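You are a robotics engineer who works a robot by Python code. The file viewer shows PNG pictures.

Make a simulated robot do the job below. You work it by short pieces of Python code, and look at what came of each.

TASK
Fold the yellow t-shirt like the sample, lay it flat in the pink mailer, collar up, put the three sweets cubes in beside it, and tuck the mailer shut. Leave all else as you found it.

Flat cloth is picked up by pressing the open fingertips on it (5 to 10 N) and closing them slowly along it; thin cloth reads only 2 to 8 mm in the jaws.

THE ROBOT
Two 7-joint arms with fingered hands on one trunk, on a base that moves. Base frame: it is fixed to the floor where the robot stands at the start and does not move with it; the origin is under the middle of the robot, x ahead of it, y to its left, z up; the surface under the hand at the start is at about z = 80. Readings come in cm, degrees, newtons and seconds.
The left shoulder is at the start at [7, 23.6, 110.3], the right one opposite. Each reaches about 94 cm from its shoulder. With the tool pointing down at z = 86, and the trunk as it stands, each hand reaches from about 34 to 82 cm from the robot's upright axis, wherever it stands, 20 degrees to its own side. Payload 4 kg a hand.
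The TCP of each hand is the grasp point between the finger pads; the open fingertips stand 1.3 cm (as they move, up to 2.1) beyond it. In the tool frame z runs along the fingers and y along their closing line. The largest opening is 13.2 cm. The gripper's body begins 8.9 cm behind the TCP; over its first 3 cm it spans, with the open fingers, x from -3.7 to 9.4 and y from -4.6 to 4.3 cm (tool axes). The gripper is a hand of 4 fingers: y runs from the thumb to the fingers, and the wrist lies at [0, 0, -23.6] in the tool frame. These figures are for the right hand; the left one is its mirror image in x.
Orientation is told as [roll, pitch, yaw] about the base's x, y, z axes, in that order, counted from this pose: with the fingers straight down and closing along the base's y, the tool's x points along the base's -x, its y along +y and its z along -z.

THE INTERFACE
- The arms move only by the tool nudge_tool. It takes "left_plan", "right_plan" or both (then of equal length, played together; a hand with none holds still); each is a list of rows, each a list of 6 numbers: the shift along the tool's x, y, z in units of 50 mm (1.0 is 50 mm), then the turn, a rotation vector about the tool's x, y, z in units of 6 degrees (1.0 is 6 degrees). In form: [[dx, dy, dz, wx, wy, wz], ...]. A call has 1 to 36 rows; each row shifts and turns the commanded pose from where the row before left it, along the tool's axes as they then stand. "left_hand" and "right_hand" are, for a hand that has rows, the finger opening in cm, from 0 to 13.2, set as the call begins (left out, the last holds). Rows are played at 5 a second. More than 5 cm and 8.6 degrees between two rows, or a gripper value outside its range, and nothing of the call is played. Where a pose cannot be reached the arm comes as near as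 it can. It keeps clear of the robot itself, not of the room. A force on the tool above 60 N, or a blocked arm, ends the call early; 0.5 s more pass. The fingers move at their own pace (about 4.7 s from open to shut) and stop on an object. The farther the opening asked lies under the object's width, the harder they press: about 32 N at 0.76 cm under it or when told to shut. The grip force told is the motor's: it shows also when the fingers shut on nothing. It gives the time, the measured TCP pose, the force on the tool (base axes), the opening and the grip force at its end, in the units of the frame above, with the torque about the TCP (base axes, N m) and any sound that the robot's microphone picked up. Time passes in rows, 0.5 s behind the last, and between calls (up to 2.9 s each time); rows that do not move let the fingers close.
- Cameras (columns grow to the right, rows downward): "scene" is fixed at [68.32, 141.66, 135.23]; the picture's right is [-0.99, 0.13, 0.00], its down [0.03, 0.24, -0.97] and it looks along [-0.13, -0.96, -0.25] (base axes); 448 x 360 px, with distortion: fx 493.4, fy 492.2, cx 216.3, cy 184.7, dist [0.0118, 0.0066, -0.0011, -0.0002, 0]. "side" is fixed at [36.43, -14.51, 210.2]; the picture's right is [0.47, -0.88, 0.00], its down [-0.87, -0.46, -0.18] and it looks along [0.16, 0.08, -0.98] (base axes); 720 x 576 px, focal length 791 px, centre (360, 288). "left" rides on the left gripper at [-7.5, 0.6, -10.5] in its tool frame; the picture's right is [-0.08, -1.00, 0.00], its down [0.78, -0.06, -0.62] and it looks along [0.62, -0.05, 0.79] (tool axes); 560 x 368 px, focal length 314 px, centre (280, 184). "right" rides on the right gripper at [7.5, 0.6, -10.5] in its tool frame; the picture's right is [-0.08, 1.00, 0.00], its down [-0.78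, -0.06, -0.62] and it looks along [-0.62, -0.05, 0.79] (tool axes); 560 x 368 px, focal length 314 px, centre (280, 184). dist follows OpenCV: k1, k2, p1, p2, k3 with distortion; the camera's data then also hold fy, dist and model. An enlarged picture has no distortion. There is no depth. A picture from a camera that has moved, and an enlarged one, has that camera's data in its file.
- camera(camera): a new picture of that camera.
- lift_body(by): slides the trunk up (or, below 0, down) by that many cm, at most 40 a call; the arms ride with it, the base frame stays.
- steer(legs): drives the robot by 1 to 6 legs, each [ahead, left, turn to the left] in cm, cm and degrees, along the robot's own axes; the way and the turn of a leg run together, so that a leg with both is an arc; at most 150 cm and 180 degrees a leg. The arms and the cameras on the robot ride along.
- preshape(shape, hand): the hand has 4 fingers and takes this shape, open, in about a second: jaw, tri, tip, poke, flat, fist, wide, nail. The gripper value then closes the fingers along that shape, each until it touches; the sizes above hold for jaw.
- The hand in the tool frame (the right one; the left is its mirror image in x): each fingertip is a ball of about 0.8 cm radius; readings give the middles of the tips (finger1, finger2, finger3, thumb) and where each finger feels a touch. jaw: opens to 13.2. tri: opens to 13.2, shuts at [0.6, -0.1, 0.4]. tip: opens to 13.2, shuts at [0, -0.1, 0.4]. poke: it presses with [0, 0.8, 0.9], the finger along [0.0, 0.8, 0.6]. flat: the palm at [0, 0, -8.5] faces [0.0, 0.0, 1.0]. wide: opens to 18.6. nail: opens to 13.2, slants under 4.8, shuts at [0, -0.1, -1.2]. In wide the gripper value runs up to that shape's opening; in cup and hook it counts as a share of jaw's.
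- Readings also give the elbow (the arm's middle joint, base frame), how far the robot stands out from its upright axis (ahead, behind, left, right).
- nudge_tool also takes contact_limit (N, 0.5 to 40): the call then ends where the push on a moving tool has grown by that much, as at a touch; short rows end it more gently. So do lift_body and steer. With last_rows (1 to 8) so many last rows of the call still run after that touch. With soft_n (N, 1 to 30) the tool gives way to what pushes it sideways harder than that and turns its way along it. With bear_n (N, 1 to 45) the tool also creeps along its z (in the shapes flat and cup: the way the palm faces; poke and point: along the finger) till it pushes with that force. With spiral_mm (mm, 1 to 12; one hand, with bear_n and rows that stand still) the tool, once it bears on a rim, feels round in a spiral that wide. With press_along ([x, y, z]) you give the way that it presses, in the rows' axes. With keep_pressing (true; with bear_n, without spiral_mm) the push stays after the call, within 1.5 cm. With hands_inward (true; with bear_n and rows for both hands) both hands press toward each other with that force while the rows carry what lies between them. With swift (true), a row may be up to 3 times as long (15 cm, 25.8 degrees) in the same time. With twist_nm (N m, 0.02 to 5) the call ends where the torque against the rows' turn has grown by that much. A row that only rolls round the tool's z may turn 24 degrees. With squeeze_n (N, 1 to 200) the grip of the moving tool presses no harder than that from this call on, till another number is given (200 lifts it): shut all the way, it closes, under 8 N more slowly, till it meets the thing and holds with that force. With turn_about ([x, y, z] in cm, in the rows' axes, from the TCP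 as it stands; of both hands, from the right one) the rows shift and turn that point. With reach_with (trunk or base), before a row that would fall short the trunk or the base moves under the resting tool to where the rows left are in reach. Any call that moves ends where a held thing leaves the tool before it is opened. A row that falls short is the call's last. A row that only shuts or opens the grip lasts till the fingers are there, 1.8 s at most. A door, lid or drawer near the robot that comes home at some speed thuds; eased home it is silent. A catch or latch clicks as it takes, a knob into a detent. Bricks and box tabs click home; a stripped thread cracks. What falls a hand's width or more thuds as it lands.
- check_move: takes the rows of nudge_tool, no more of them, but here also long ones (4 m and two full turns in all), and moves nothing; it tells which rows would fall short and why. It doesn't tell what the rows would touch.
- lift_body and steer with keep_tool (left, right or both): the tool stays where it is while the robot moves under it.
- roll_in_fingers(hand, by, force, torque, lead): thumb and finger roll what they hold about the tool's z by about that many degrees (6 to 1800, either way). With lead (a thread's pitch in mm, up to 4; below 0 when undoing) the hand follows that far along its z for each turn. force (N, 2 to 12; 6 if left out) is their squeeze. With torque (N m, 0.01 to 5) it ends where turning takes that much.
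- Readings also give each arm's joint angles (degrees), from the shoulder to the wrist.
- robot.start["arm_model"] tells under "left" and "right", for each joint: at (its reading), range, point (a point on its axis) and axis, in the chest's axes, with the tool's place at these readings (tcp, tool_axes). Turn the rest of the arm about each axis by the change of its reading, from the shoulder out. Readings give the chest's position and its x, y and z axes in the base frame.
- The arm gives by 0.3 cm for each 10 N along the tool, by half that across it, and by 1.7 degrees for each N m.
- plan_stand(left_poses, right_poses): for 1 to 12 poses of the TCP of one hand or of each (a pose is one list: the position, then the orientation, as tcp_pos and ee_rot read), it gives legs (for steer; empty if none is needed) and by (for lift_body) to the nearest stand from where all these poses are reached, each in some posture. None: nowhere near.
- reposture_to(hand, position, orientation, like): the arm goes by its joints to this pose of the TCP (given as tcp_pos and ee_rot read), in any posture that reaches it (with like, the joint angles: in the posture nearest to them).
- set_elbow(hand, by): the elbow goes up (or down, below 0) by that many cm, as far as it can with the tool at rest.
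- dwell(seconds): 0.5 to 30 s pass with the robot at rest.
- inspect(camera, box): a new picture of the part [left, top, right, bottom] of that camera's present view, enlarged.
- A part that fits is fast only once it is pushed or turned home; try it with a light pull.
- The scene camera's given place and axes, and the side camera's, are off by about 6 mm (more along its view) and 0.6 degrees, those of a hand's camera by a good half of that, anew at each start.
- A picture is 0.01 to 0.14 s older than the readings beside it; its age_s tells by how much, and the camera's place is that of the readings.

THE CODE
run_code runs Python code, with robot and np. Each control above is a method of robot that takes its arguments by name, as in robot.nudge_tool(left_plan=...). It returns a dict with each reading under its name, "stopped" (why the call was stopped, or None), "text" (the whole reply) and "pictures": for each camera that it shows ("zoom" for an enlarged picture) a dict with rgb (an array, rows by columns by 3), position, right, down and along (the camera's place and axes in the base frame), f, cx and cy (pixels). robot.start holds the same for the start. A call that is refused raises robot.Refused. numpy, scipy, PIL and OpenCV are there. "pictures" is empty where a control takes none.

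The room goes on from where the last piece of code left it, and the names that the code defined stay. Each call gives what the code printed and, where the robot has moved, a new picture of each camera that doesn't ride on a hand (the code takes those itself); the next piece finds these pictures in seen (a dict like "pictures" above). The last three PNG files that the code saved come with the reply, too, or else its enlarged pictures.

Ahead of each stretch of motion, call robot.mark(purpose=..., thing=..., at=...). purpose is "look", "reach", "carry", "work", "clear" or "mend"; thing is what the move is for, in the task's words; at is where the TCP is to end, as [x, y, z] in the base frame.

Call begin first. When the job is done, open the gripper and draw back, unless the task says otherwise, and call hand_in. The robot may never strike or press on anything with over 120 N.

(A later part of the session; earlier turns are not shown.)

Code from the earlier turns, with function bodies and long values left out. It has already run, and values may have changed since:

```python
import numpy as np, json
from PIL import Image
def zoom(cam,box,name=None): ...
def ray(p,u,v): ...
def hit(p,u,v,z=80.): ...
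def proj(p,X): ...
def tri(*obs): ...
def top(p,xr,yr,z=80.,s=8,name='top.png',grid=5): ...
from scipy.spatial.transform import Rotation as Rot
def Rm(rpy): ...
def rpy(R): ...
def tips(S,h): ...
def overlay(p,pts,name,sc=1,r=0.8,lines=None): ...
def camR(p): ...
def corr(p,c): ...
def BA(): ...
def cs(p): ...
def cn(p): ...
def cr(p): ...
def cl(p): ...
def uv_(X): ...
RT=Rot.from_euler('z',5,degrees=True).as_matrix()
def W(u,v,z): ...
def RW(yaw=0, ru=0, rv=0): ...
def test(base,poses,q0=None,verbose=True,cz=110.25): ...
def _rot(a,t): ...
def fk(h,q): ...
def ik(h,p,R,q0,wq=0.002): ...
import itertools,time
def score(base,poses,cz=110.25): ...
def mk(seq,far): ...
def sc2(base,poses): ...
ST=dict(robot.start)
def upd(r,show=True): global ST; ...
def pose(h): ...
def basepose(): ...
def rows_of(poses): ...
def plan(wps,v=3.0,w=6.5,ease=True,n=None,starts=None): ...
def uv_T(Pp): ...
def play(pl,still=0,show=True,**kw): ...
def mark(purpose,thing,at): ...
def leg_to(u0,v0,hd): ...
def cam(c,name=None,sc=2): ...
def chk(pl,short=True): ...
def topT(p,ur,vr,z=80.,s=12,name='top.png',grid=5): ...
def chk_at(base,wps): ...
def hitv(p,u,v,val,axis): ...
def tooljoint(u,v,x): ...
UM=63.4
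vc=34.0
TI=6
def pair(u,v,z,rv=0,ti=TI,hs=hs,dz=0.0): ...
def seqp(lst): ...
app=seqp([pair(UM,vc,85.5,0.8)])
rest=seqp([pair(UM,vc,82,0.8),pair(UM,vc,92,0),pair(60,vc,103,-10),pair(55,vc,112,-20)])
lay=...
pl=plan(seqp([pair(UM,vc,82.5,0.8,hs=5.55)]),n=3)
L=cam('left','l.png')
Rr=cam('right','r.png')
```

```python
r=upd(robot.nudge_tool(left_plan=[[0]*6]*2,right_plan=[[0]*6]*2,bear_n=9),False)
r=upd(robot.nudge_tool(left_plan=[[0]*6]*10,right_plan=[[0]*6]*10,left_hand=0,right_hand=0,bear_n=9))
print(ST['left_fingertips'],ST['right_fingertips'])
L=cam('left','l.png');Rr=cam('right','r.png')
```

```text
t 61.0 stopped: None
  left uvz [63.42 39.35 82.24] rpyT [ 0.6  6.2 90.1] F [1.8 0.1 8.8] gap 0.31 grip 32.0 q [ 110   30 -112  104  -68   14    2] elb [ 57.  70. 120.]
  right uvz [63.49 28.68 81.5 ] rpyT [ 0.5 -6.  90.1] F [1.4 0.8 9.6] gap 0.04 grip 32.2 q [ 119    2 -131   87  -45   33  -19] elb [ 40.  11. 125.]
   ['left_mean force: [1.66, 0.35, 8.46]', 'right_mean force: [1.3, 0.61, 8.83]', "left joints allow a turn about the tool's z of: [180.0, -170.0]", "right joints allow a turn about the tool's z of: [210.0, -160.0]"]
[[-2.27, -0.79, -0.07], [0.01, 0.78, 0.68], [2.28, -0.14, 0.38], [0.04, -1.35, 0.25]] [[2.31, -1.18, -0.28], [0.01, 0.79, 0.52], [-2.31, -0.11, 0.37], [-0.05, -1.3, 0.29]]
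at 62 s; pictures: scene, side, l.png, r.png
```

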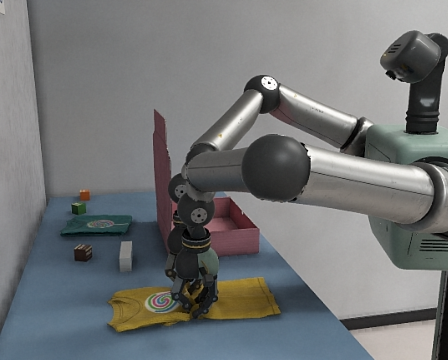

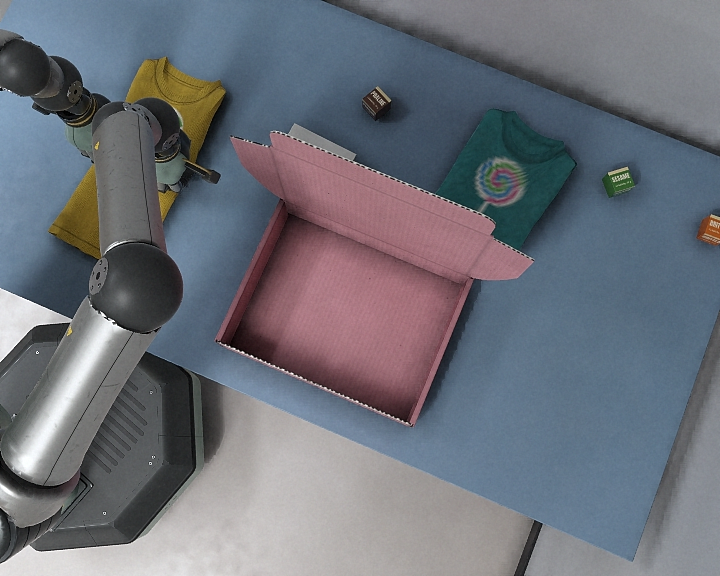

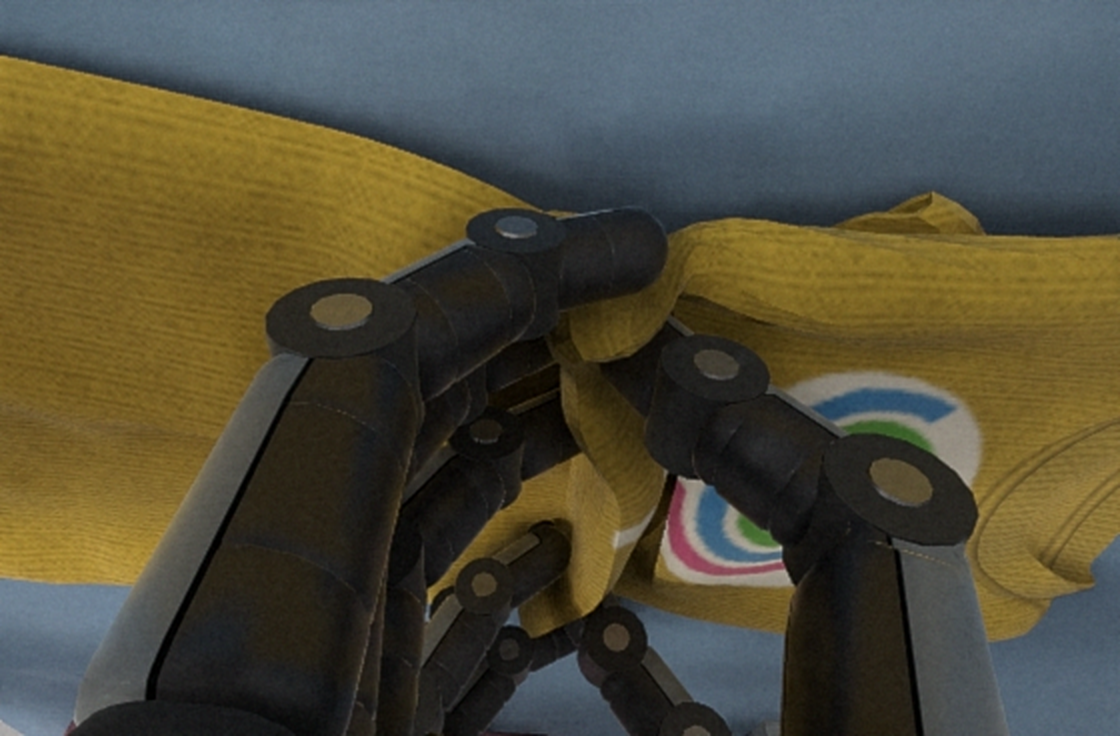

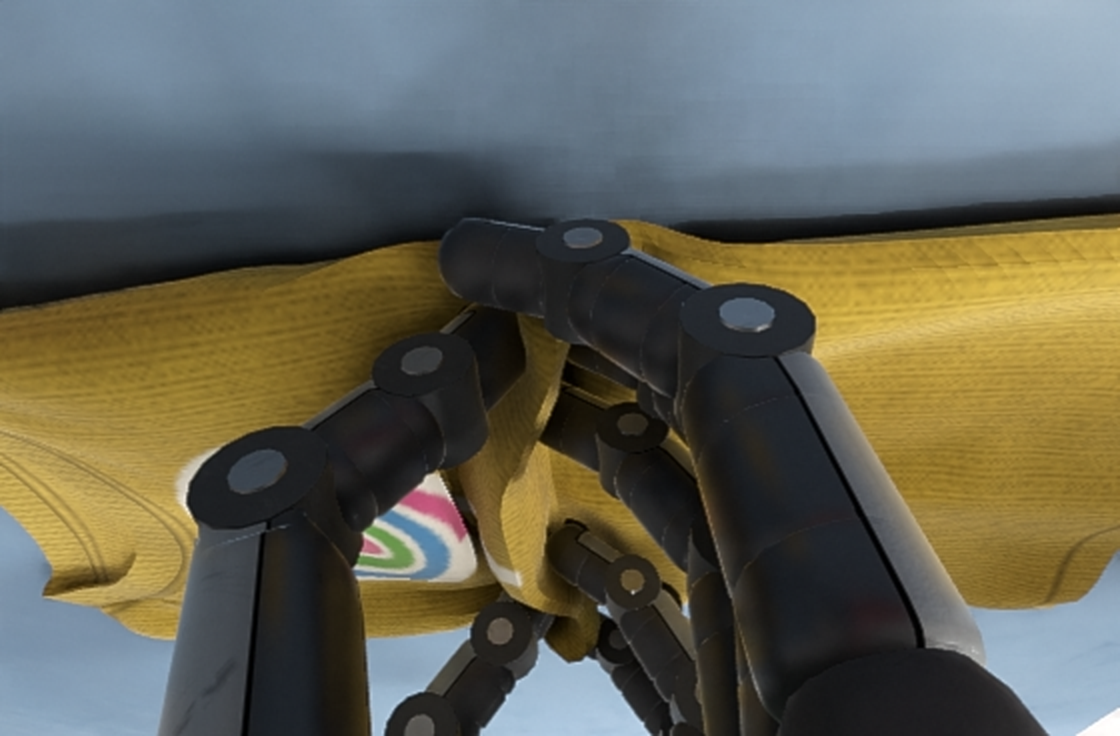

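```python
mark('carry','yellow t-shirt',W(44.5,-4,83.3))
hs=5.45
lift=seqp([pair(UM,vc,87,0,hs=hs,dz=.6),pair(62.5,vc,97,-3,hs=hs,dz=.6),pair(59.5,vc,106,-9,hs=hs,dz=.6),pair(56,vc,111,-14,hs=hs,dz=.6)])
r=play(plan(lift,v=2.0),still=2)
L=cam('left','l.png');Rr=cam('right','r.png')
a=cn(zoom('scene',[140,160,300,320],'a.png'))
Image.fromarray(a['rgb']).resize((1120,900),Image.LANCZOS).save('a.png')
```

```text
t 65.9 stopped: None
  left uvz [ 56.14  39.45 111.15] rpyT [-13.9   5.8  88.5] F [ 0.4 -0.5  0.1] gap 0.2 grip 32.0 q [ 155   25 -112  113  -72   42   12] elb [ 41.  72. 139.]
  right uvz [ 56.01  28.43 110.56] rpyT [-13.8  -5.6  91.5] F [0.7 1.6 0. ] gap 0.0 grip 32.6 q [ 150   18 -113  103  -61   44  -17] elb [ 25.   6. 139.]
   ['left_mean force: [0.27, -0.56, 0.35]', 'right_mean force: [0.58, 1.64, -0.05]', "left joints allow a turn about the tool's z of: [190.0, -160.0]", "right joints allow a turn about the tool's z of: [190.0, -170.0]"]
at 67 s; pictures: scene, side, l.png, r.png, a.png
```

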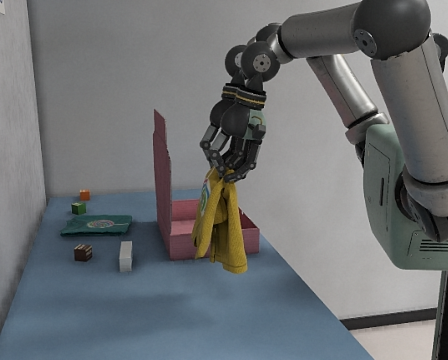

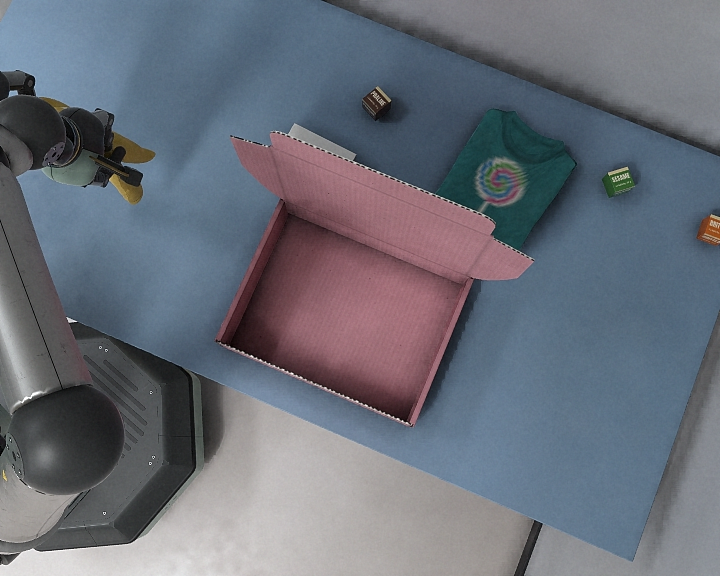

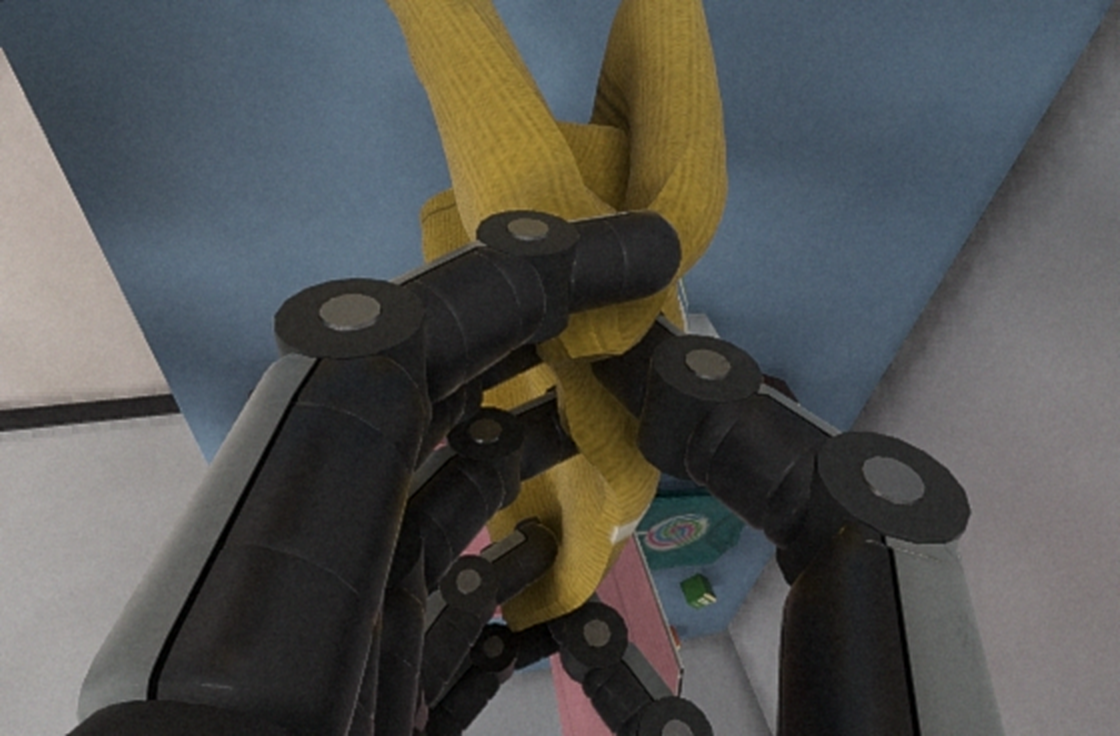

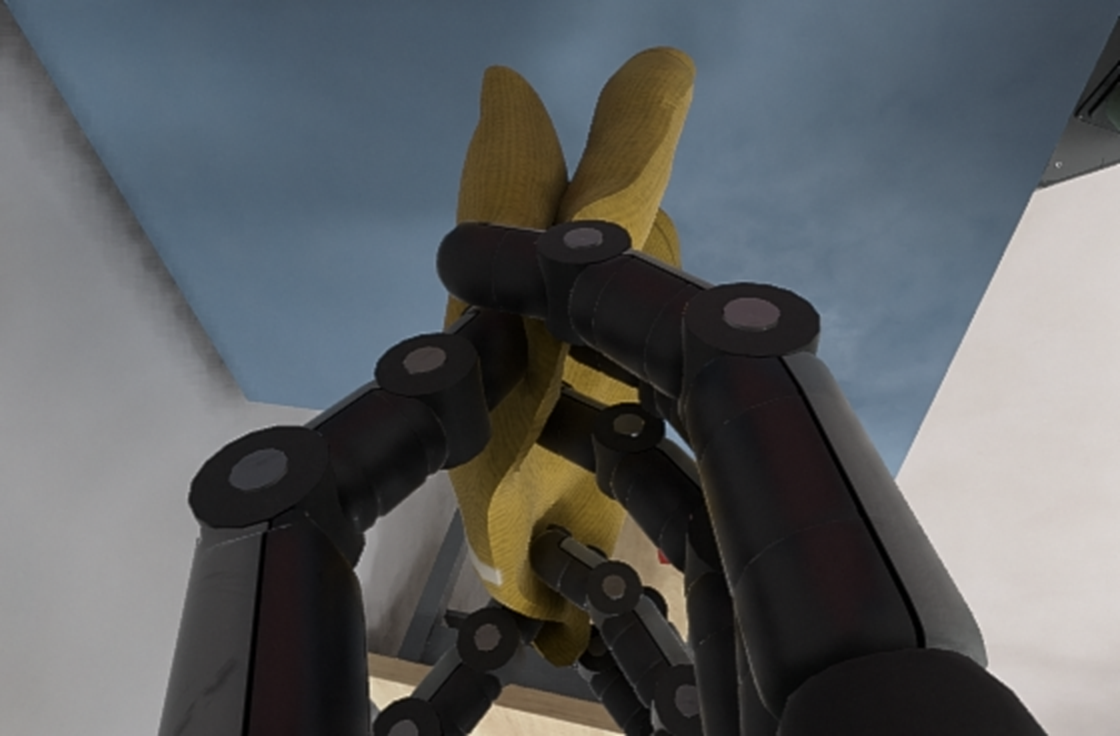

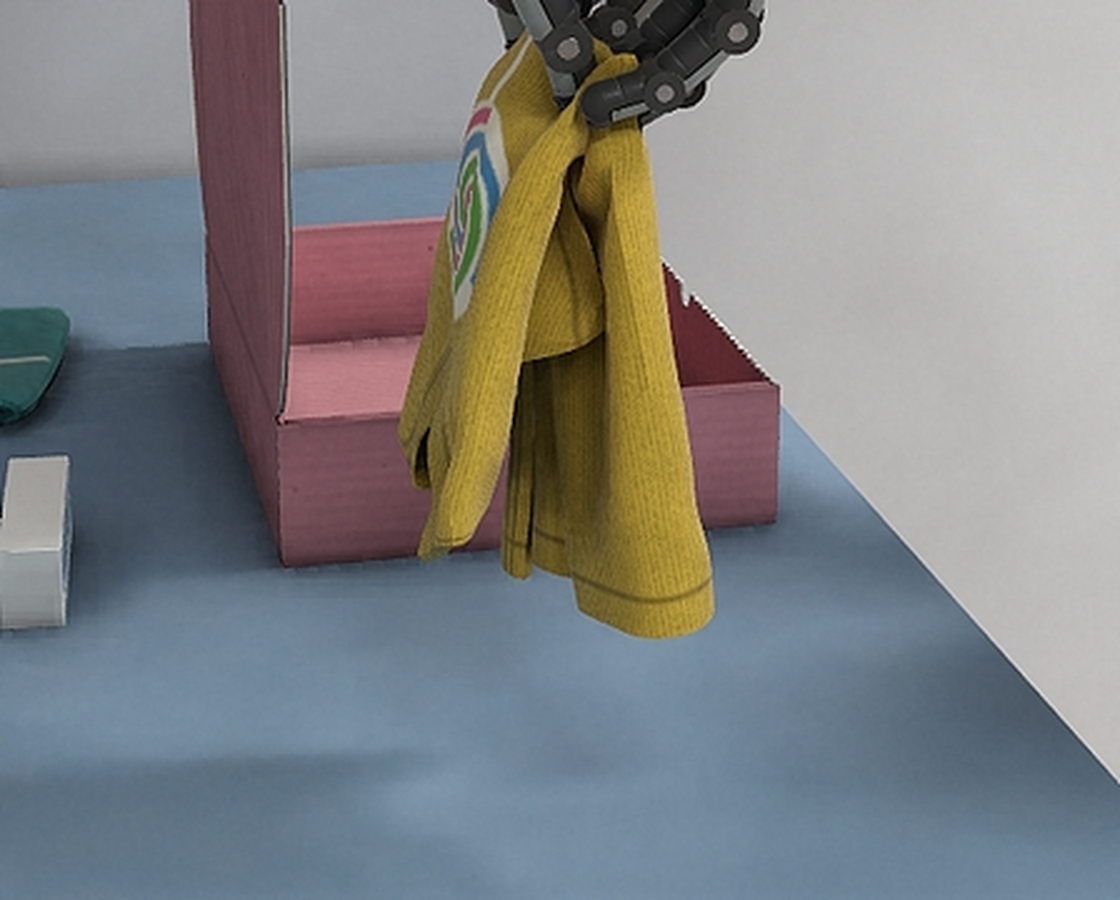

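```python
s=448/1120
for n,q,vv in [('hem bottom',(660,638),42),('hem front',(715,600),41),('flap edge',(577,600),38),('collar tip L',(428,560),39.5),('collar tip R',(422,488),29),('hemR',(520,577),27),('sleeve',(605,335),40)]:
    print(n,hitv(a,q[0]*s,q[1]*s,vv,1))
def pair2(u,v,z,ang=90,lead=0,tf=-9,tn=-20,hs=5.45,dz=.5):
    # pair turned by ang (ccw); right hand goes far. tf/tn: lean of right/left hand about the closing axis
    Rz=Rot.from_euler('z',ang,degrees=True).as_matrix(); out={}
    for h,sg,t in(('left',1,tn),('right',-1,tf)):
        p=np.array([u,v,z+(dz if h=='left' else 0)])+Rz@np.array([0,sg*hs,0])
        out[h]=(RT@p,RT@Rz@RT.T@RW(90,t,-lead))
    return out
UC=51.0
lay=seqp([pair2(52,27,108,40,10,1,-11),pair2(UC,18,105,85,8,-8,-19),pair2(UC,5,102.5,90,12),pair2(UC,-2,99.5,90,16),pair2(UC,-8,93,90,20),pair2(UC,-12,87.5,90,23),pair2(UC,-14.7,84.2,90,23),pair2(UC,-17,95,90,10)])
for h in lay: print(h,[(uv_(p).round(1).tolist(),(RT.T@R)[:,2].round(2).tolist(),(RT.T@R)[:,1].round(2).tolist()) for p,R in lay[h][-2:-1]])
for b in [(4,0,0),(4,0,15),(4,-6,15),(0,-6,20),(4,-12,25),(0,0,10),(4,6,0)]:
    o=test(b,lay,q0={h:ST[h+'_joint angles'] for h in lay},verbose=False)
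    print(b,{h:[float(round(ep+er/3,1)) for q,ep,er,pts in o[h]] for h in o})
    chk_at(b,lay)
```

```text
hem bottom [54.94 42.   90.34]
hem front [52.5 41.  91.2]
flap edge [57.22 38.   90.37]
collar tip L [63.35 39.5  93.29]
collar tip R [61.71 29.   91.92]
hemR [57.13 27.   86.61]
sleeve [ 56.62  40.   101.88]
left [([45.6, -14.7, 84.7], [0.34, 0.37, -0.86], [-0.0, -0.92, -0.39])]
right [([56.5, -14.7, 84.2], [0.16, 0.39, -0.91], [-0.0, -0.92, -0.39])]
(4, 0, 0) {'left': [0.0, 0.0, 0.0, 0.0, 0.0, 3.3, 5.3, 0.9], 'right': [1.4, 0.0, 0.0, 0.0, 0.0, 0.0, 0.0, 0.0]}
check: ["left hand would fall short: row 5, 6, 7, 8 (row 5: the arm would meet the robot's body; short by 4.4 cm and 2.0 degrees; no clear posture reaches the last pose from here; it does with the base -7.1 cm ahead and -7.1 to the left; it does with the tool turned by [-14.0, 4.0, -5.0] degrees about the base axes; with reach_with the robot looks for a place from which the rows are in reach)", "right hand would fall short: row 1, 2 (row 1: the arm would meet the robot's body; short by 5.8 cm and 5.0 degrees; another posture of the arm reaches the last pose; with reach_with the robot looks for a place from which the rows are in reach)"]
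(4, 0, 15) {'left': [0.0, 0.0, 0.0, 0.0, 4.2, 8.8, 11.0, 6.6], 'right': [0.0, 0.0, 0.0, 0.0, 0.0, 0.0, 0.0, 0.0]}
check: ["left hand would fall short: row 4, 5, 6, 7, 8 (row 4: the arm would meet the robot's body; short by 1.5 cm and 1.0 degrees; no clear posture reaches the last pose from here; it does with the base 0.0 cm ahead and -10.0 to the left and the trunk moved by 30.0; it does with the tool turned by [-24.0, 14.0, -10.0] degrees about the base axes; with reach_with the robot looks for a place from which the rows are in reach)"]
(4, -6, 15) {'left': [0.0, 0.0, 0.0, 0.0, 0.2, 4.8, 7.0, 2.3], 'right': [0.0, 0.0, 0.0, 0.0, 0.0, 0.0, 0.0, 0.0]}
check: ["left hand would fall short: row 5, 6, 7, 8 (row 5: the arm would meet the robot's body; short by 5.5 cm and 3.0 degrees; no clear posture reaches the last pose from here; it does with the base -7.1 cm ahead and -7.1 to the left; it does with the tool turned by [-12.0, 7.0, -5.0] degrees about the base axes; with reach_with the robot looks for a place from which the rows are in reach)", "right hand would fall short: row 1, 2 (row 1: the arm would meet the robot's body; short by 2.2 cm and 1.0 degrees; another posture of the arm reaches the last pose; with reach_with the robot looks for a place from which the rows are in reach)"]
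(0, -6, 20) {'left': [0.0, 0.0, 0.0, 0.0, 2.3, 6.7, 8.8, 4.7], 'right': [0.0, 0.0, 0.0, 0.0, 0.0, 0.0, 0.0, 0.0]}
check: ["left hand would fall short: row 5, 6, 7, 8 (row 5: the arm would meet the robot's body; short by 8.7 cm and 4.0 degrees; no clear posture reaches the last pose from here; it does with the base 0.0 cm ahead and -10.0 to the left and the trunk moved by 30.0; it does with the tool turned by [-11.0, 8.0, -5.0] degrees about the base axes; with reach_with the robot looks for a place from which the rows are in reach)"]
(4, -12, 25) {'left': [0.0, 0.0, 0.0, 0.0, 0.0, 4.2, 6.5, 1.6], 'right': [0.0, 0.0, 0.0, 0.0, 0.0, 0.0, 0.0, 0.0]}
check: ["left hand would fall short: row 5, 6, 7, 8 (row 5: the arm would meet the robot's body; short by 3.3 cm and 2.0 degrees; no clear posture reaches the last pose from here; it does with the base -7.1 cm ahead and -7.1 to the left; it does with the tool turned by [-11.0, 9.0, -5.0] degrees about the base axes; with reach_with the robot looks for a place from which the rows are in reach)", "right hand would fall short: row 1, 2 (row 1: the arm would meet the robot's body; short by 1.5 cm and 1.0 degrees; another posture of the arm reaches the last pose; with reach_with the robot looks for a place from which the rows are in reach)"]
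(0, 0, 10) {'left': [0.0, 0.0, 0.0, 0.0, 2.6, 6.9, 8.9, 5.0], 'right': [0.0, 0.0, 0.0, 0.0, 0.0, 0.0, 0.0, 0.0]}
check: ['left hand would fall short: row 2, 4, 5, 6, 7, 8 (row 2: the arm would meet the other arm; short by 1.5 cm and 5.0 degrees; no clear posture reaches the last pose from here; it does with the base 0.0 cm ahead and -10.0 to the left; it does with the tool turned by [-25.0, 12.0, -10.0] degrees about the base axes; with reach_with the robot looks for a place from which the rows are in reach)', "right hand would fall short: row 1, 2 (row 1: the arm would meet the robot's body; short by 1.4 cm and 1.0 degrees; another posture of the arm reaches the last pose; with reach_with the robot looks for a place from which the rows are in reach)"]
(4, 6, 0) {'left': [0.0, 0.0, 0.0, 0.0, 2.8, 7.1, 9.1, 5.2], 'right': [0.0, 0.0, 0.0, 0.0, 0.0, 0.0, 0.0, 0.0]}
check: ["left hand would fall short: row 4, 5, 6, 7, 8 (row 4: the arm would meet the robot's body; short by 0.6 cm and 0.0 degrees; no clear posture reaches the last pose from here; it does with the base 0.0 cm ahead and -10.0 to the left and the trunk moved by 30.0; it does with the tool turned by [-27.0, 8.0, -10.0] degrees about the base axes; with reach_with the robot looks for a place from which the rows are in reach)", "right hand would fall short: row 1 (row 1: the arm would meet the robot's body; short by 0.6 cm and 1.0 degrees; another posture of the arm reaches the last pose; with reach_with the robot looks for a place from which the rows are in reach)"]
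at 67 s; pictures: scene, side
```

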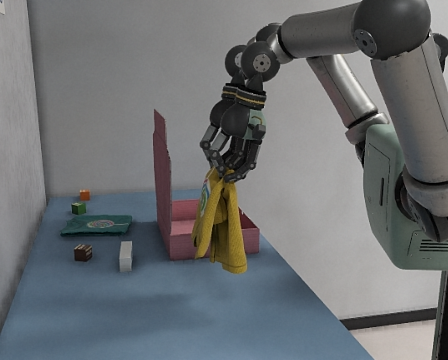

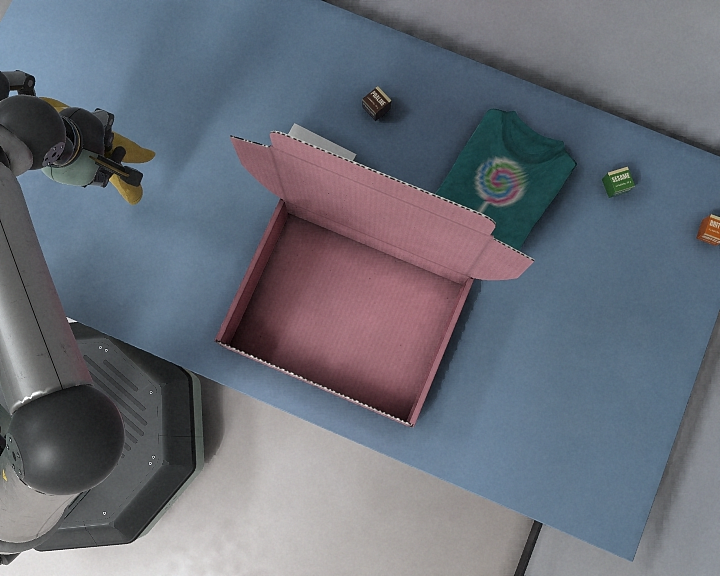

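```python
def rel_to(base):
    b0=basepose(); Ra=Rot.from_euler('z',base[2]-b0[2],degrees=True).as_matrix()
    return {h:(Ra@(pose(h)[0]-W(b0[0],b0[1],0))+W(base[0],base[1],0),Ra@pose(h)[1]) for h in('left','right')}
def layseq(b,lead=20):
    st=rel_to(b); m=uv_((st['left'][0]+st['right'][0])/2); a0=b[2]-basepose()[2]
    return seqp([pair2((m[0]+UC)/2,max(m[1],19),110,(a0+90)/2,11,-1,-13),pair2(UC,17,105,88,8,-8,-19),pair2(UC,5,102.5,90,10),pair2(UC,-2,99.5,90,14),pair2(UC,-8,93,90,lead-2),pair2(UC,-11.7,87.5,90,lead),pair2(UC,-14,84.2,90,lead),pair2(UC,-15,95,90,10)]),m
for b in [(-4,-12,10),(-4,-18,20),(-8,-12,15),(-8,-18,22),(-4,-24,30),(-8,-6,10),(-10,-12,22),(0,-24,28),(-4,-8,0)]:
    ls,m=layseq(b); print(b,m.round(0)); 
    b0=basepose(); Ra=Rot.from_euler('z',b0[2]-b[2],degrees=True).as_matrix()
    f=lambda p,R:(Ra@(p-W(b[0],b[1],0))+W(b0[0],b0[1],0),Ra@R)
    r=robot.check_move(**{h+'_plan':rows_of([pose(h)]+[f(*w) for w in ls[h]]) for h in ls})
    print('   ',[l[:130] for l in r['text'].split('\n') if 'fingertips' not in l])
```

```text
(-4, -12, 10) [ 41.  -0. 111.]
    ['left hand would fall short: row 3, 7 (row 3: the arm would meet the other arm; short by 11.3 cm and 3.0 degrees; another posture o', "right hand would fall short: row 1, 2 (row 1: the arm would meet the robot's body; short by 5.3 cm and 7.0 degrees; another postur"]
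(-4, -18, 20) [ 39.   2. 111.]
    ['left hand would fall short: row 2, 3, 7 (row 2: the arm would meet the other arm; short by 2.0 cm and 6.0 degrees; another posture', "right hand would fall short: row 1, 2 (row 1: the arm would meet the robot's body; short by 4.2 cm and 5.0 degrees; another postur"]
(-8, -12, 15) [ 36.   4. 111.]
    ['left hand would fall short: row 2, 3, 6, 7, 8 (row 2: the arm would meet the other arm; short by 4.1 cm and 12.0 degrees; another ', "right hand would fall short: row 1, 2, 3 (row 1: the arm would meet the robot's body; short by 2.9 cm and 4.0 degrees; another pos"]
(-8, -18, 22) [ 34.   3. 111.]
    ['left hand would fall short: row 2, 3, 6, 7, 8 (row 2: the arm would meet the other arm; short by 5.7 cm and 13.0 degrees; another ', "right hand would fall short: row 1, 2, 3 (row 1: the arm would meet the robot's body; short by 3.5 cm and 4.0 degrees; another pos"]
(-4, -24, 30) [ 35.   3. 111.]
    ['left hand would fall short: row 2, 3, 7 (row 2: the arm would meet the other arm; short by 5.6 cm and 11.0 degrees; another postur', "right hand would fall short: row 1, 2 (row 1: the arm would meet the robot's body; short by 3.0 cm and 3.0 degrees; another postur"]
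(-8, -6, 10) [ 37.   6. 111.]
    ['left hand would fall short: row 2, 5, 6, 7, 8 (row 2: the arm would meet the other arm; short by 4.1 cm and 13.0 degrees; no clear', "right hand would fall short: row 1, 2 (row 1: the arm would meet the robot's body; short by 1.1 cm and 2.0 degrees; another postur"]
(-10, -12, 22) [ 32.   9. 111.]
    ['left hand would fall short: row 2, 5, 6, 7, 8 (row 2: the arm would meet the other arm; short by 6.0 cm and 13.0 degrees; no clear', 'right hand would fall short: row 2 (row 2: joint 3 at its end (1 is at the shoulder); short by 5.0 cm and 11.0 degrees; another po']
(0, -24, 28) [ 40.   1. 111.]
    ['left hand would fall short: row 2, 3, 7 (row 2: the arm would meet the other arm; short by 1.1 cm and 3.0 degrees; another posture', "right hand would fall short: row 1, 2, 3 (row 1: the arm would meet the robot's body; short by 4.0 cm and 4.0 degrees; another pos"]
(-4, -8, 0) [ 43.  -4. 111.]
    ['left hand would fall short: row 3 (row 3: the arm would meet the other arm; short by 10.8 cm and 3.0 degrees; another posture of t', "right hand would fall short: row 1, 2, 3 (row 1: the arm would meet the robot's body; short by 8.0 cm and 11.0 degrees; another po"]
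at 67 s; pictures: scene, side
```

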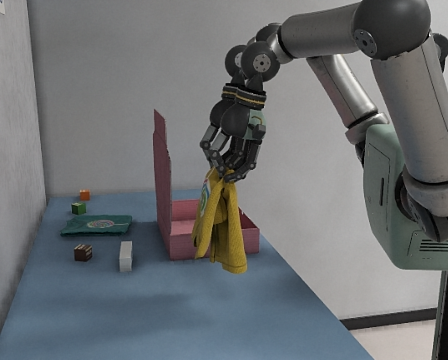

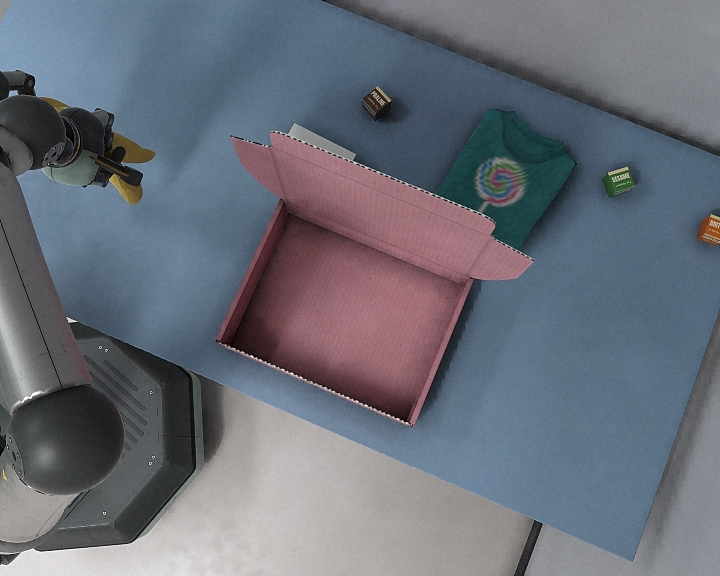

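```python
import re
def trans(b):
    b0=basepose(); Ra=Rot.from_euler('z',b0[2]-b[2],degrees=True).as_matrix()
    return lambda p,R:(Ra@(p-W(b[0],b[1],0))+W(b0[0],b0[1],0),Ra@R)
def layseq(b,lead=16,tf=-9,tn=-21):
    st=rel_to(b); m=uv_((st['left'][0]+st['right'][0])/2); a0=b[2]-basepose()[2]
    S0=np.array([UC-1,1.5,103.])
    mid=(m+S0)/2
    return seqp([pair2(mid[0],mid[1],mid[2],(a0+90)/2,11,(6+tf)/2,(-6+tn)/2),pair2(*S0,90,8,tf,tn),pair2(UC,-2.5,99.5,90,11,tf,tn),pair2(UC,-8,93,90,lead-2,tf,tn),pair2(UC,-11.7,87.5,90,lead,tf,tn),pair2(UC,-14,84.2,90,lead,tf,tn),pair2(UC,-14,95,90,8,tf,tn)]),m
def quick(b,ls):
    f=trans(b)
    r=robot.check_move(**{h+'_plan':rows_of([pose(h)]+[f(*w) for w in ls[h]]) for h in ls})
    if 'every row' in r['text']: return 'OK'
    return ' '.join(l[0].upper()+':'+re.sub(r'.*fall short: row ([\d, ]+) \(row \d+: ([^;]*); short by ([\d.]+) cm.*',r'\1 [\2 \3]',l).replace('the arm would meet the ','') for l in r['text'].split('\n') if 'fall short' in l)
t0=time.time()
for u0 in(-3,4):
  for hd in (10,20,30,40):
    vm=-9-(48-u0)*np.tan(np.radians(hd))
    for dv in(-4,4,12):
        b=(u0,round(vm+dv),hd); print(b,quick(b,layseq(b)[0]))
print(time.time()-t0)
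```

```text
(-3, -22, 10) R:2 [robot's body 0.8]
(-3, -14, 10) OK
(-3, -6, 10) L:5, 6, 7 [robot's body 3.0]
(-3, -32, 20) R:2 [robot's body 3.9]
(-3, -24, 20) OK
(-3, -16, 20) L:6 [robot's body 0.9]
(-3, -42, 30) R:2, 3 [robot's body 6.2]
(-3, -34, 30) L:2 [other arm 0.9]
(-3, -26, 30) OK
(-3, -56, 40) L:3 [other arm 3.6] R:2, 3, 4 [joint 3 at its end (1 is at the shoulder) 13.7]
(-3, -48, 40) L:3 [other arm 5.4] R:2, 3 [joint 3 at its end (1 is at the shoulder) 6.7]
(-3, -40, 40) L:2 [other arm 0.4]
(4, -21, 10) OK
(4, -13, 10) OK
(4, -5, 10) L:5, 6, 7 [robot's body 5.5]
(4, -29, 20) OK
(4, -21, 20) OK
(4, -13, 20) L:5, 6, 7 [robot's body 2.2]
(4, -38, 30) OK
(4, -30, 30) OK
(4, -22, 30) L:6 [robot's body 0.8]
(4, -50, 40) R:2, 3 [robot's body 5.6]
(4, -42, 40) OK
(4, -34, 40) OK
14.583595991134644
at 67 s; pictures: scene, side
```

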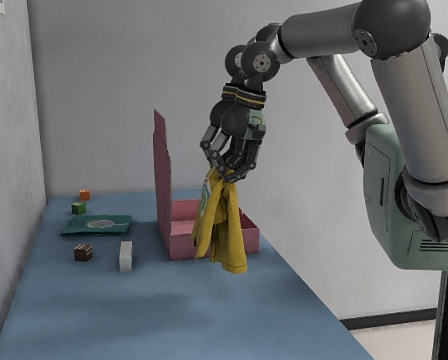

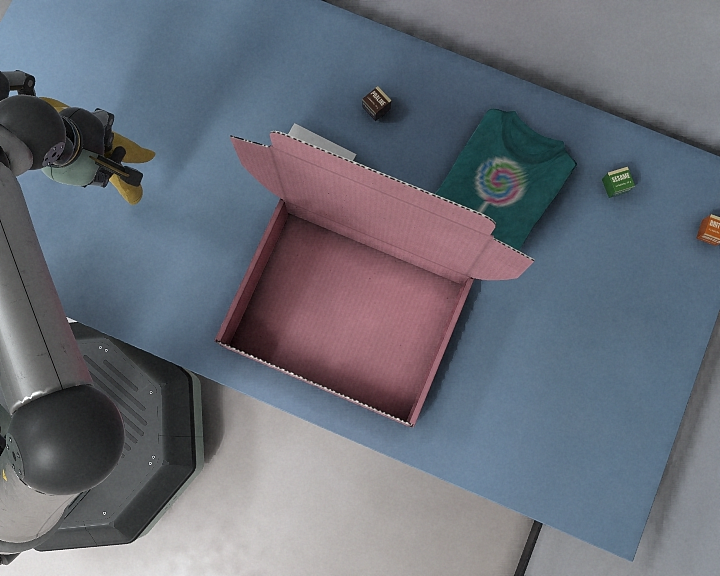

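```python
B=(4,-16,10)
def layseq(b,lead=16,tf=-9,tn=-21):
    st=rel_to(b); m=uv_((st['left'][0]+st['right'][0])/2); a0=b[2]-basepose()[2]
    S0=np.array([UC-1,1.5,102.3])
    mid=(m+S0)/2
    return seqp([pair2(mid[0],mid[1],mid[2],(a0+90)/2,11,(6+tf)/2,(-6+tn)/2),pair2(*S0,90,8,tf,tn),pair2(UC,-2.5,99,90,11,tf,tn),pair2(UC,-8,93,90,lead-2,tf,tn),pair2(UC,-11.7,87.5,90,lead,tf,tn),pair2(UC,-14,84.2,90,lead,tf,tn),pair2(UC,-14,95,90,8,tf,tn)]),m
ls,m=layseq(B); f=trans(B)
print(quick(B,ls))
pl=plan({h:[f(*w) for w in ls[h][:2]] for h in ls},v=2.5,w=5)
d=[np.linalg.norm(a[0]-b[0]) for a,b in zip(pl['left'],pl['right'])];print(np.round(d,1))
r=chk(pl)
if 'every row' in r['text']:
    mark('carry','yellow t-shirt',W(UC,-14,84.2))
    r=play(pl)
    if not r['stopped']:
        r=upd(robot.steer(legs=[leg_to(4,6,10)]));print(basepose())
L=cam('left','l.png');Rr=cam('right','r.png')
```

```text
OK
[11.  11.  11.  11.  11.  11.  11.  10.9 10.9 10.8 10.8 10.8 10.8 10.9 10.9 10.9]
check: ['every row is in reach']
t 70.6 stopped: None
  left uvz [ 54.24  41.15 102.83] rpyT [ -8.8  20.7 149.7] F [ 2.8  0.6 -0.1] gap 0.04 grip 32.4 q [ 148   26 -106  130  -73   25   90] elb [ 44.  71. 137.]
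  right uvz [ 63.89  36.22 102.38] rpyT [ -8.4   8.9 151.2] F [-1.6  0.6  0.8] gap 0.0 grip 31.4 q [ 145   -3 -125   89  -44   44  -69] elb [ 32.  18. 137.]
   ["left joints allow a turn about the tool's z of: [260.0, -80.0]", "right joints allow a turn about the tool's z of: [260.0, -120.0]"]
t 73.2 stopped: None
  left uvz [ 44.51  23.33 102.79] rpyT [ -8.6  20.6 176.9] F [2.3 1.7 0.2] gap 0.04 grip 31.9 q [ 148   26 -106  130  -73   26   90] elb [ 22.  45. 137.]
  right uvz [ 55.4   23.35 102.32] rpyT [ -8.3   8.8 178.5] F [-1.5  0.3  0.6] gap 0.0 grip 32.1 q [ 145   -4 -125   88  -44   44  -69] elb [ 35.  -8. 137.]
(np.float64(4.0), np.float64(5.5), 10.2)
at 74 s; pictures: scene, side, l.png, r.png
```

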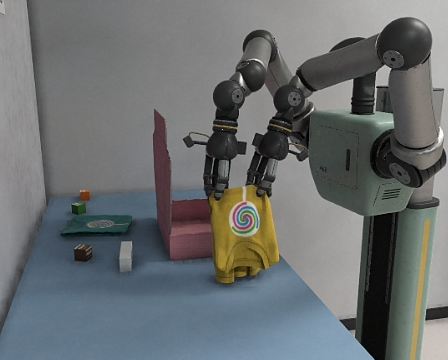

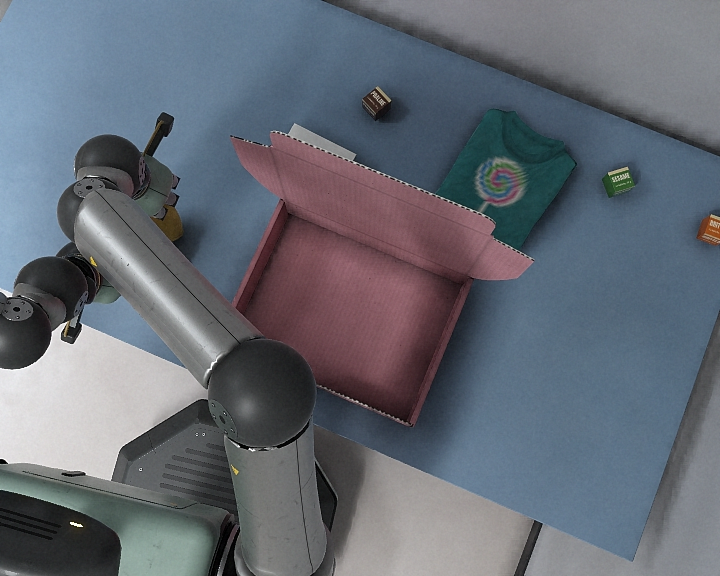

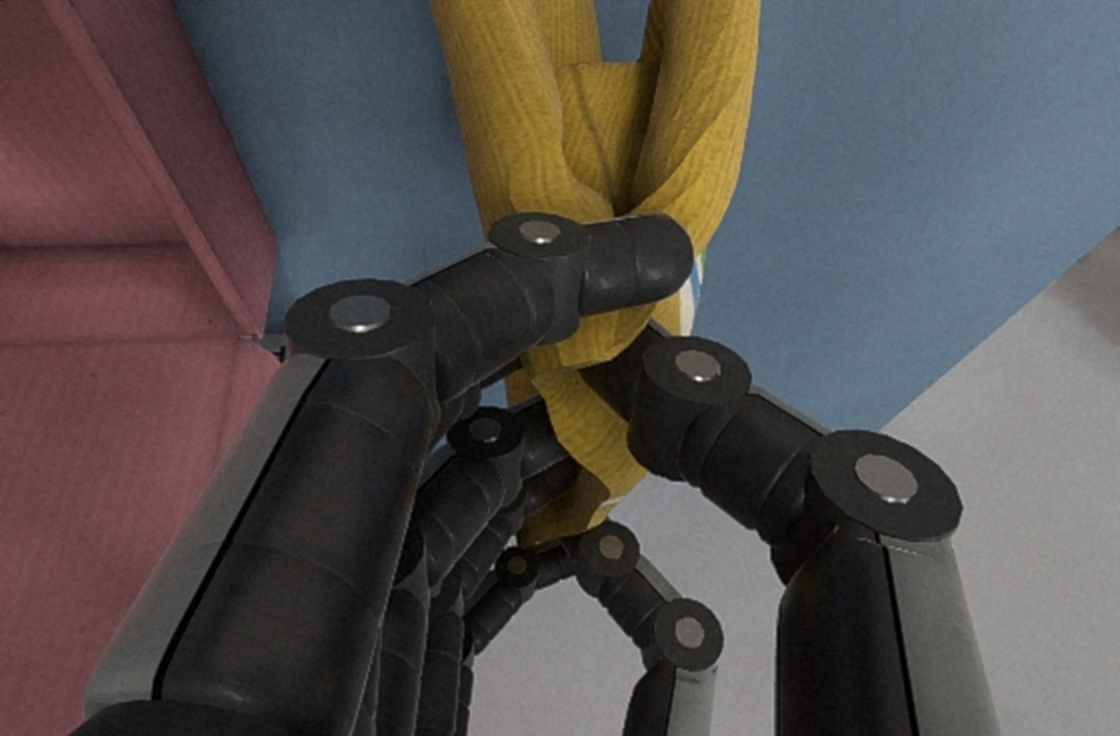

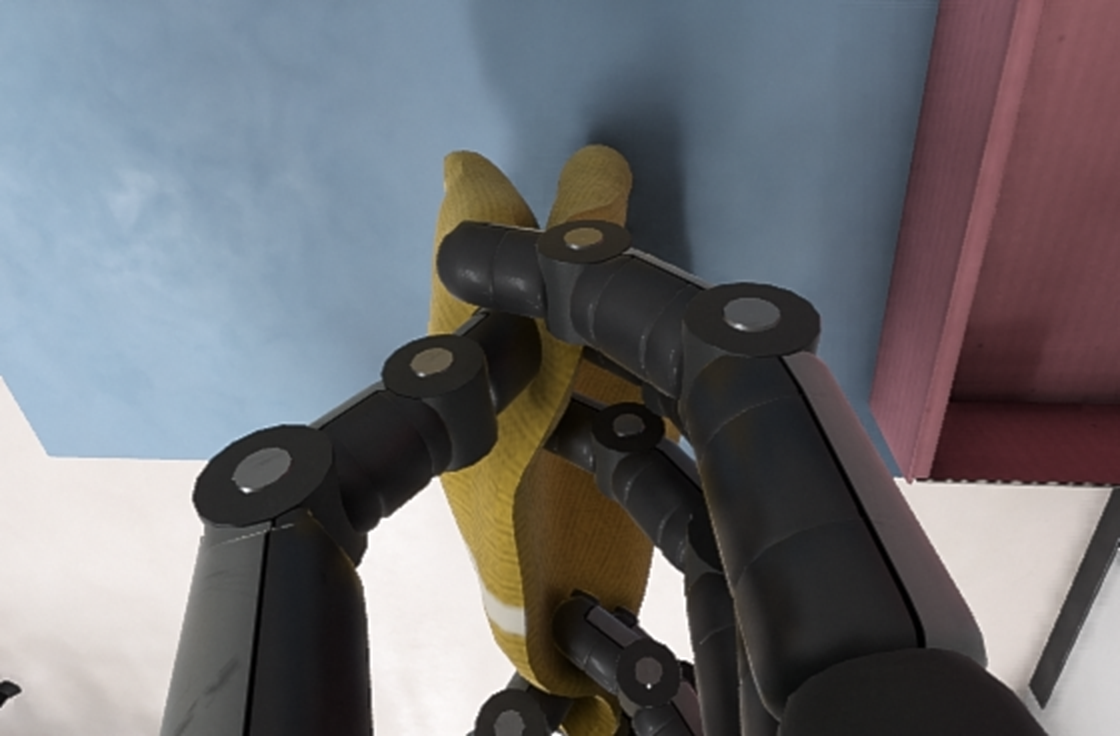

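```python
a=cn(zoom('scene',[140,120,320,300],'a.png'))
Image.fromarray(a['rgb']).resize((1120,900),Image.LANCZOS).save('a.png')
print(ST['left_fingertips'],ST['right_fingertips'])
b=cs(zoom('side',[100,90,300,250],'b.png'))
```

```text
[[-2.29, -1.23, -0.34], [-0.01, 0.99, 0.76], [2.32, -0.15, 0.5], [0.03, -1.01, 0.16]] [[2.28, -1.2, -0.35], [-0.01, 0.95, 0.68], [-2.29, -0.18, 0.39], [0.01, -1.0, 0.19]]
at 76 s; pictures: a.png, b.png
```

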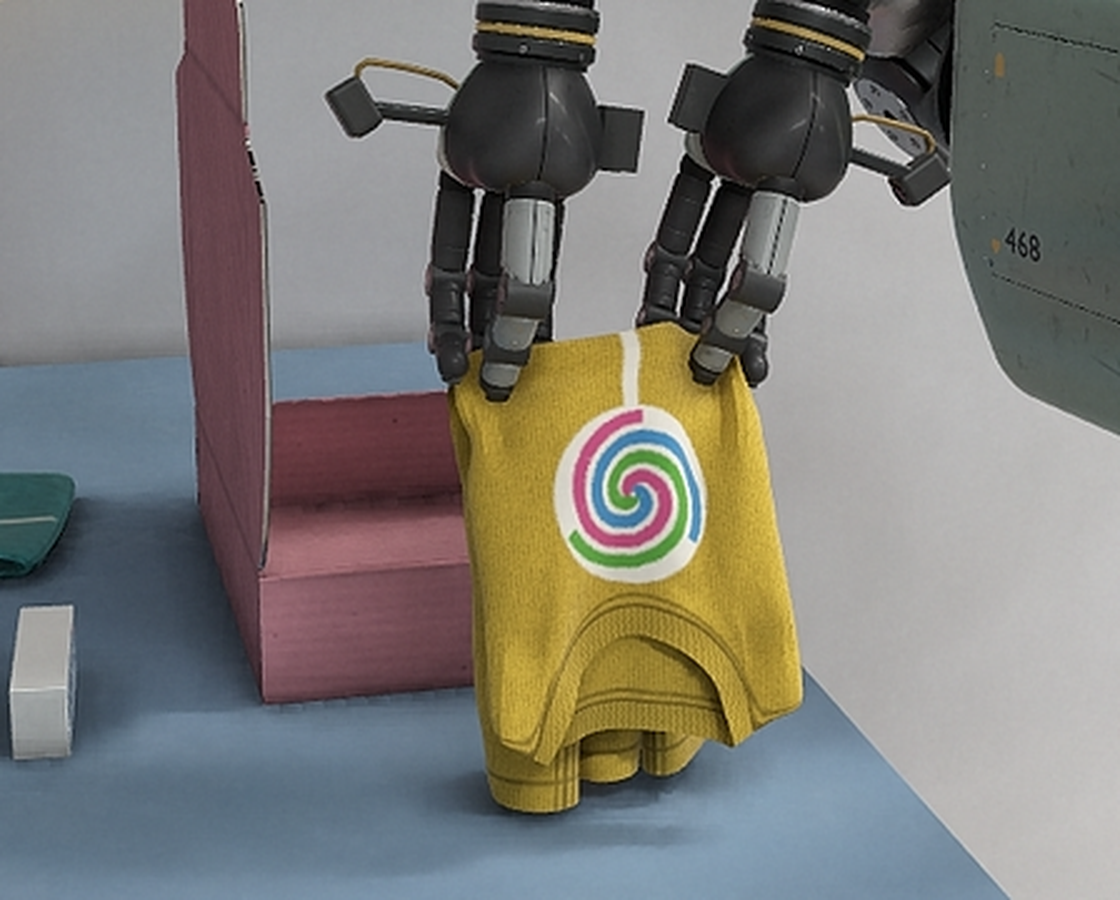

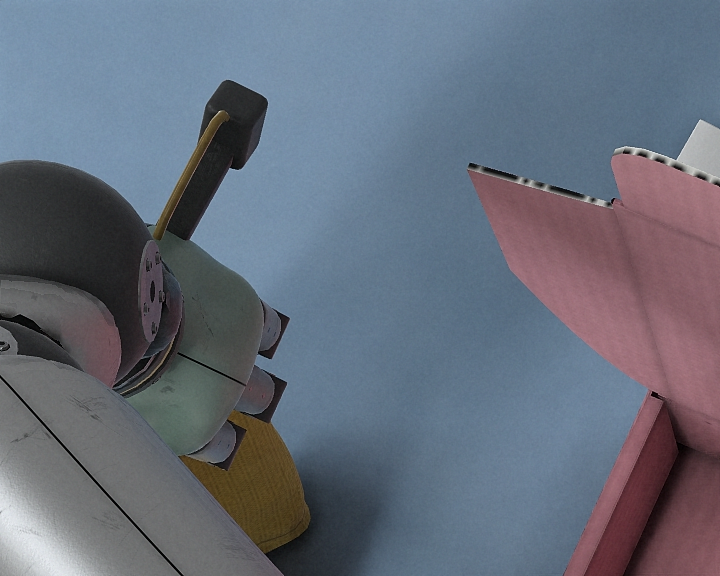

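```python
for n,q,vv in [('near shoulder',(803,705),28),('far shoulder',(495,738),28),('near top',(745,375),24),('far top',(450,388),24),('hem far',(490,800),22),('hem bottom',(535,813),23),('hem near',(700,755),19),('tipN',(732,746),28),('tipF',(540,765),28),('cam tip',(325,95),21.2),('thumbR',(498,385),24.4),('thumbL',(706,368),24.4),('apex',(630,330),24)]:
    print(n,hitv(a,q[0]*s,q[1]*s,vv,1))
print(uv_(tips(ST,'right')[3]),uv_(tips(ST,'left')[3]))
print('cam',uv_(tri((a,328*s,92*s),(b,229,81))[0]))
print('far shoulder',uv_(tri((a,495*s,738*s),(Rr,458/2,153/2))[0]),'hem far',uv_(tri((a,492*s,798*s),(Rr,597/2,145/2))[0]))
print('box FL top',uv_(hit(Rr,907/2,481/2,87.67)),'BL',uv_(hit(L,262/2,337/2,87.65)))
```

```text
near shoulder [40.71 28.   85.76]
far shoulder [56.36 28.   85.59]
near top [ 42.77  24.   101.8 ]
far top [ 57.61  24.   102.13]
hem far [55.3  22.   79.39]
hem bottom [53.16 23.   78.91]
hem near [43.11 19.   79.28]
tipN [44.35 28.   83.93]
tipF [54.12 28.   83.94]
cam tip [ 62.94  21.2  116.09]
thumbR [ 55.34  24.4  102.24]
thumbL [ 44.92  24.4  102.41]
apex [ 48.68  24.   104.46]
[ 55.44  24.37 102.28] [ 44.6   24.35 102.79]
cam [ 62.71  20.97 116.17]
far shoulder [56.7  30.03 86.55] hem far [55.67 24.57 80.77]
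box FL top [40.11  9.32 87.67] BL [65.33  8.91 87.65]
at 76 s; pictures: none, as the robot has not moved
```

```python
pl_=pose('left');pr_=pose('right')
pl={'left':[pl_,(pl_[0]+W(0.1,0,-0.2),pl_[1]),(pl_[0]+W(0.25,0,-0.4),pl_[1])],'right':[pr_,(pr_[0]+W(0,0,0.3),pr_[1]),(pr_[0]+W(0,0,0.6),pr_[1])]}
r=play(pl,show=False)
r=upd(robot.steer(legs=[leg_to(4.6,-16,10.2)],contact_limit=6));print(basepose())
L=cam('left','l.png');Rr=cam('right','r.png')
a=cn(zoom('scene',[140,140,300,280],'a.png'))
Image.fromarray(a['rgb']).resize((1120,900),Image.LANCZOS).save('a.png')
```

```text
t 81.6 stopped: None
  left uvz [ 45.46   1.99 102.41] rpyT [ -8.7  20.6 176.7] F [ 1.2  0.3 -0.3] gap 0.04 grip 31.9 q [ 148   26 -107  130  -73   25   90] elb [ 23.  24. 137.]
  right uvz [ 56.     1.96 102.95] rpyT [ -8.3   8.8 178.2] F [-1.   0.2 -0.1] gap 0.0 grip 32.1 q [ 145   -4 -125   88  -44   45  -69] elb [ 36. -29. 137.]
(np.float64(4.6), np.float64(-16.0), 10.0)
at 82 s; pictures: scene, side, l.png, r.png, a.png
```

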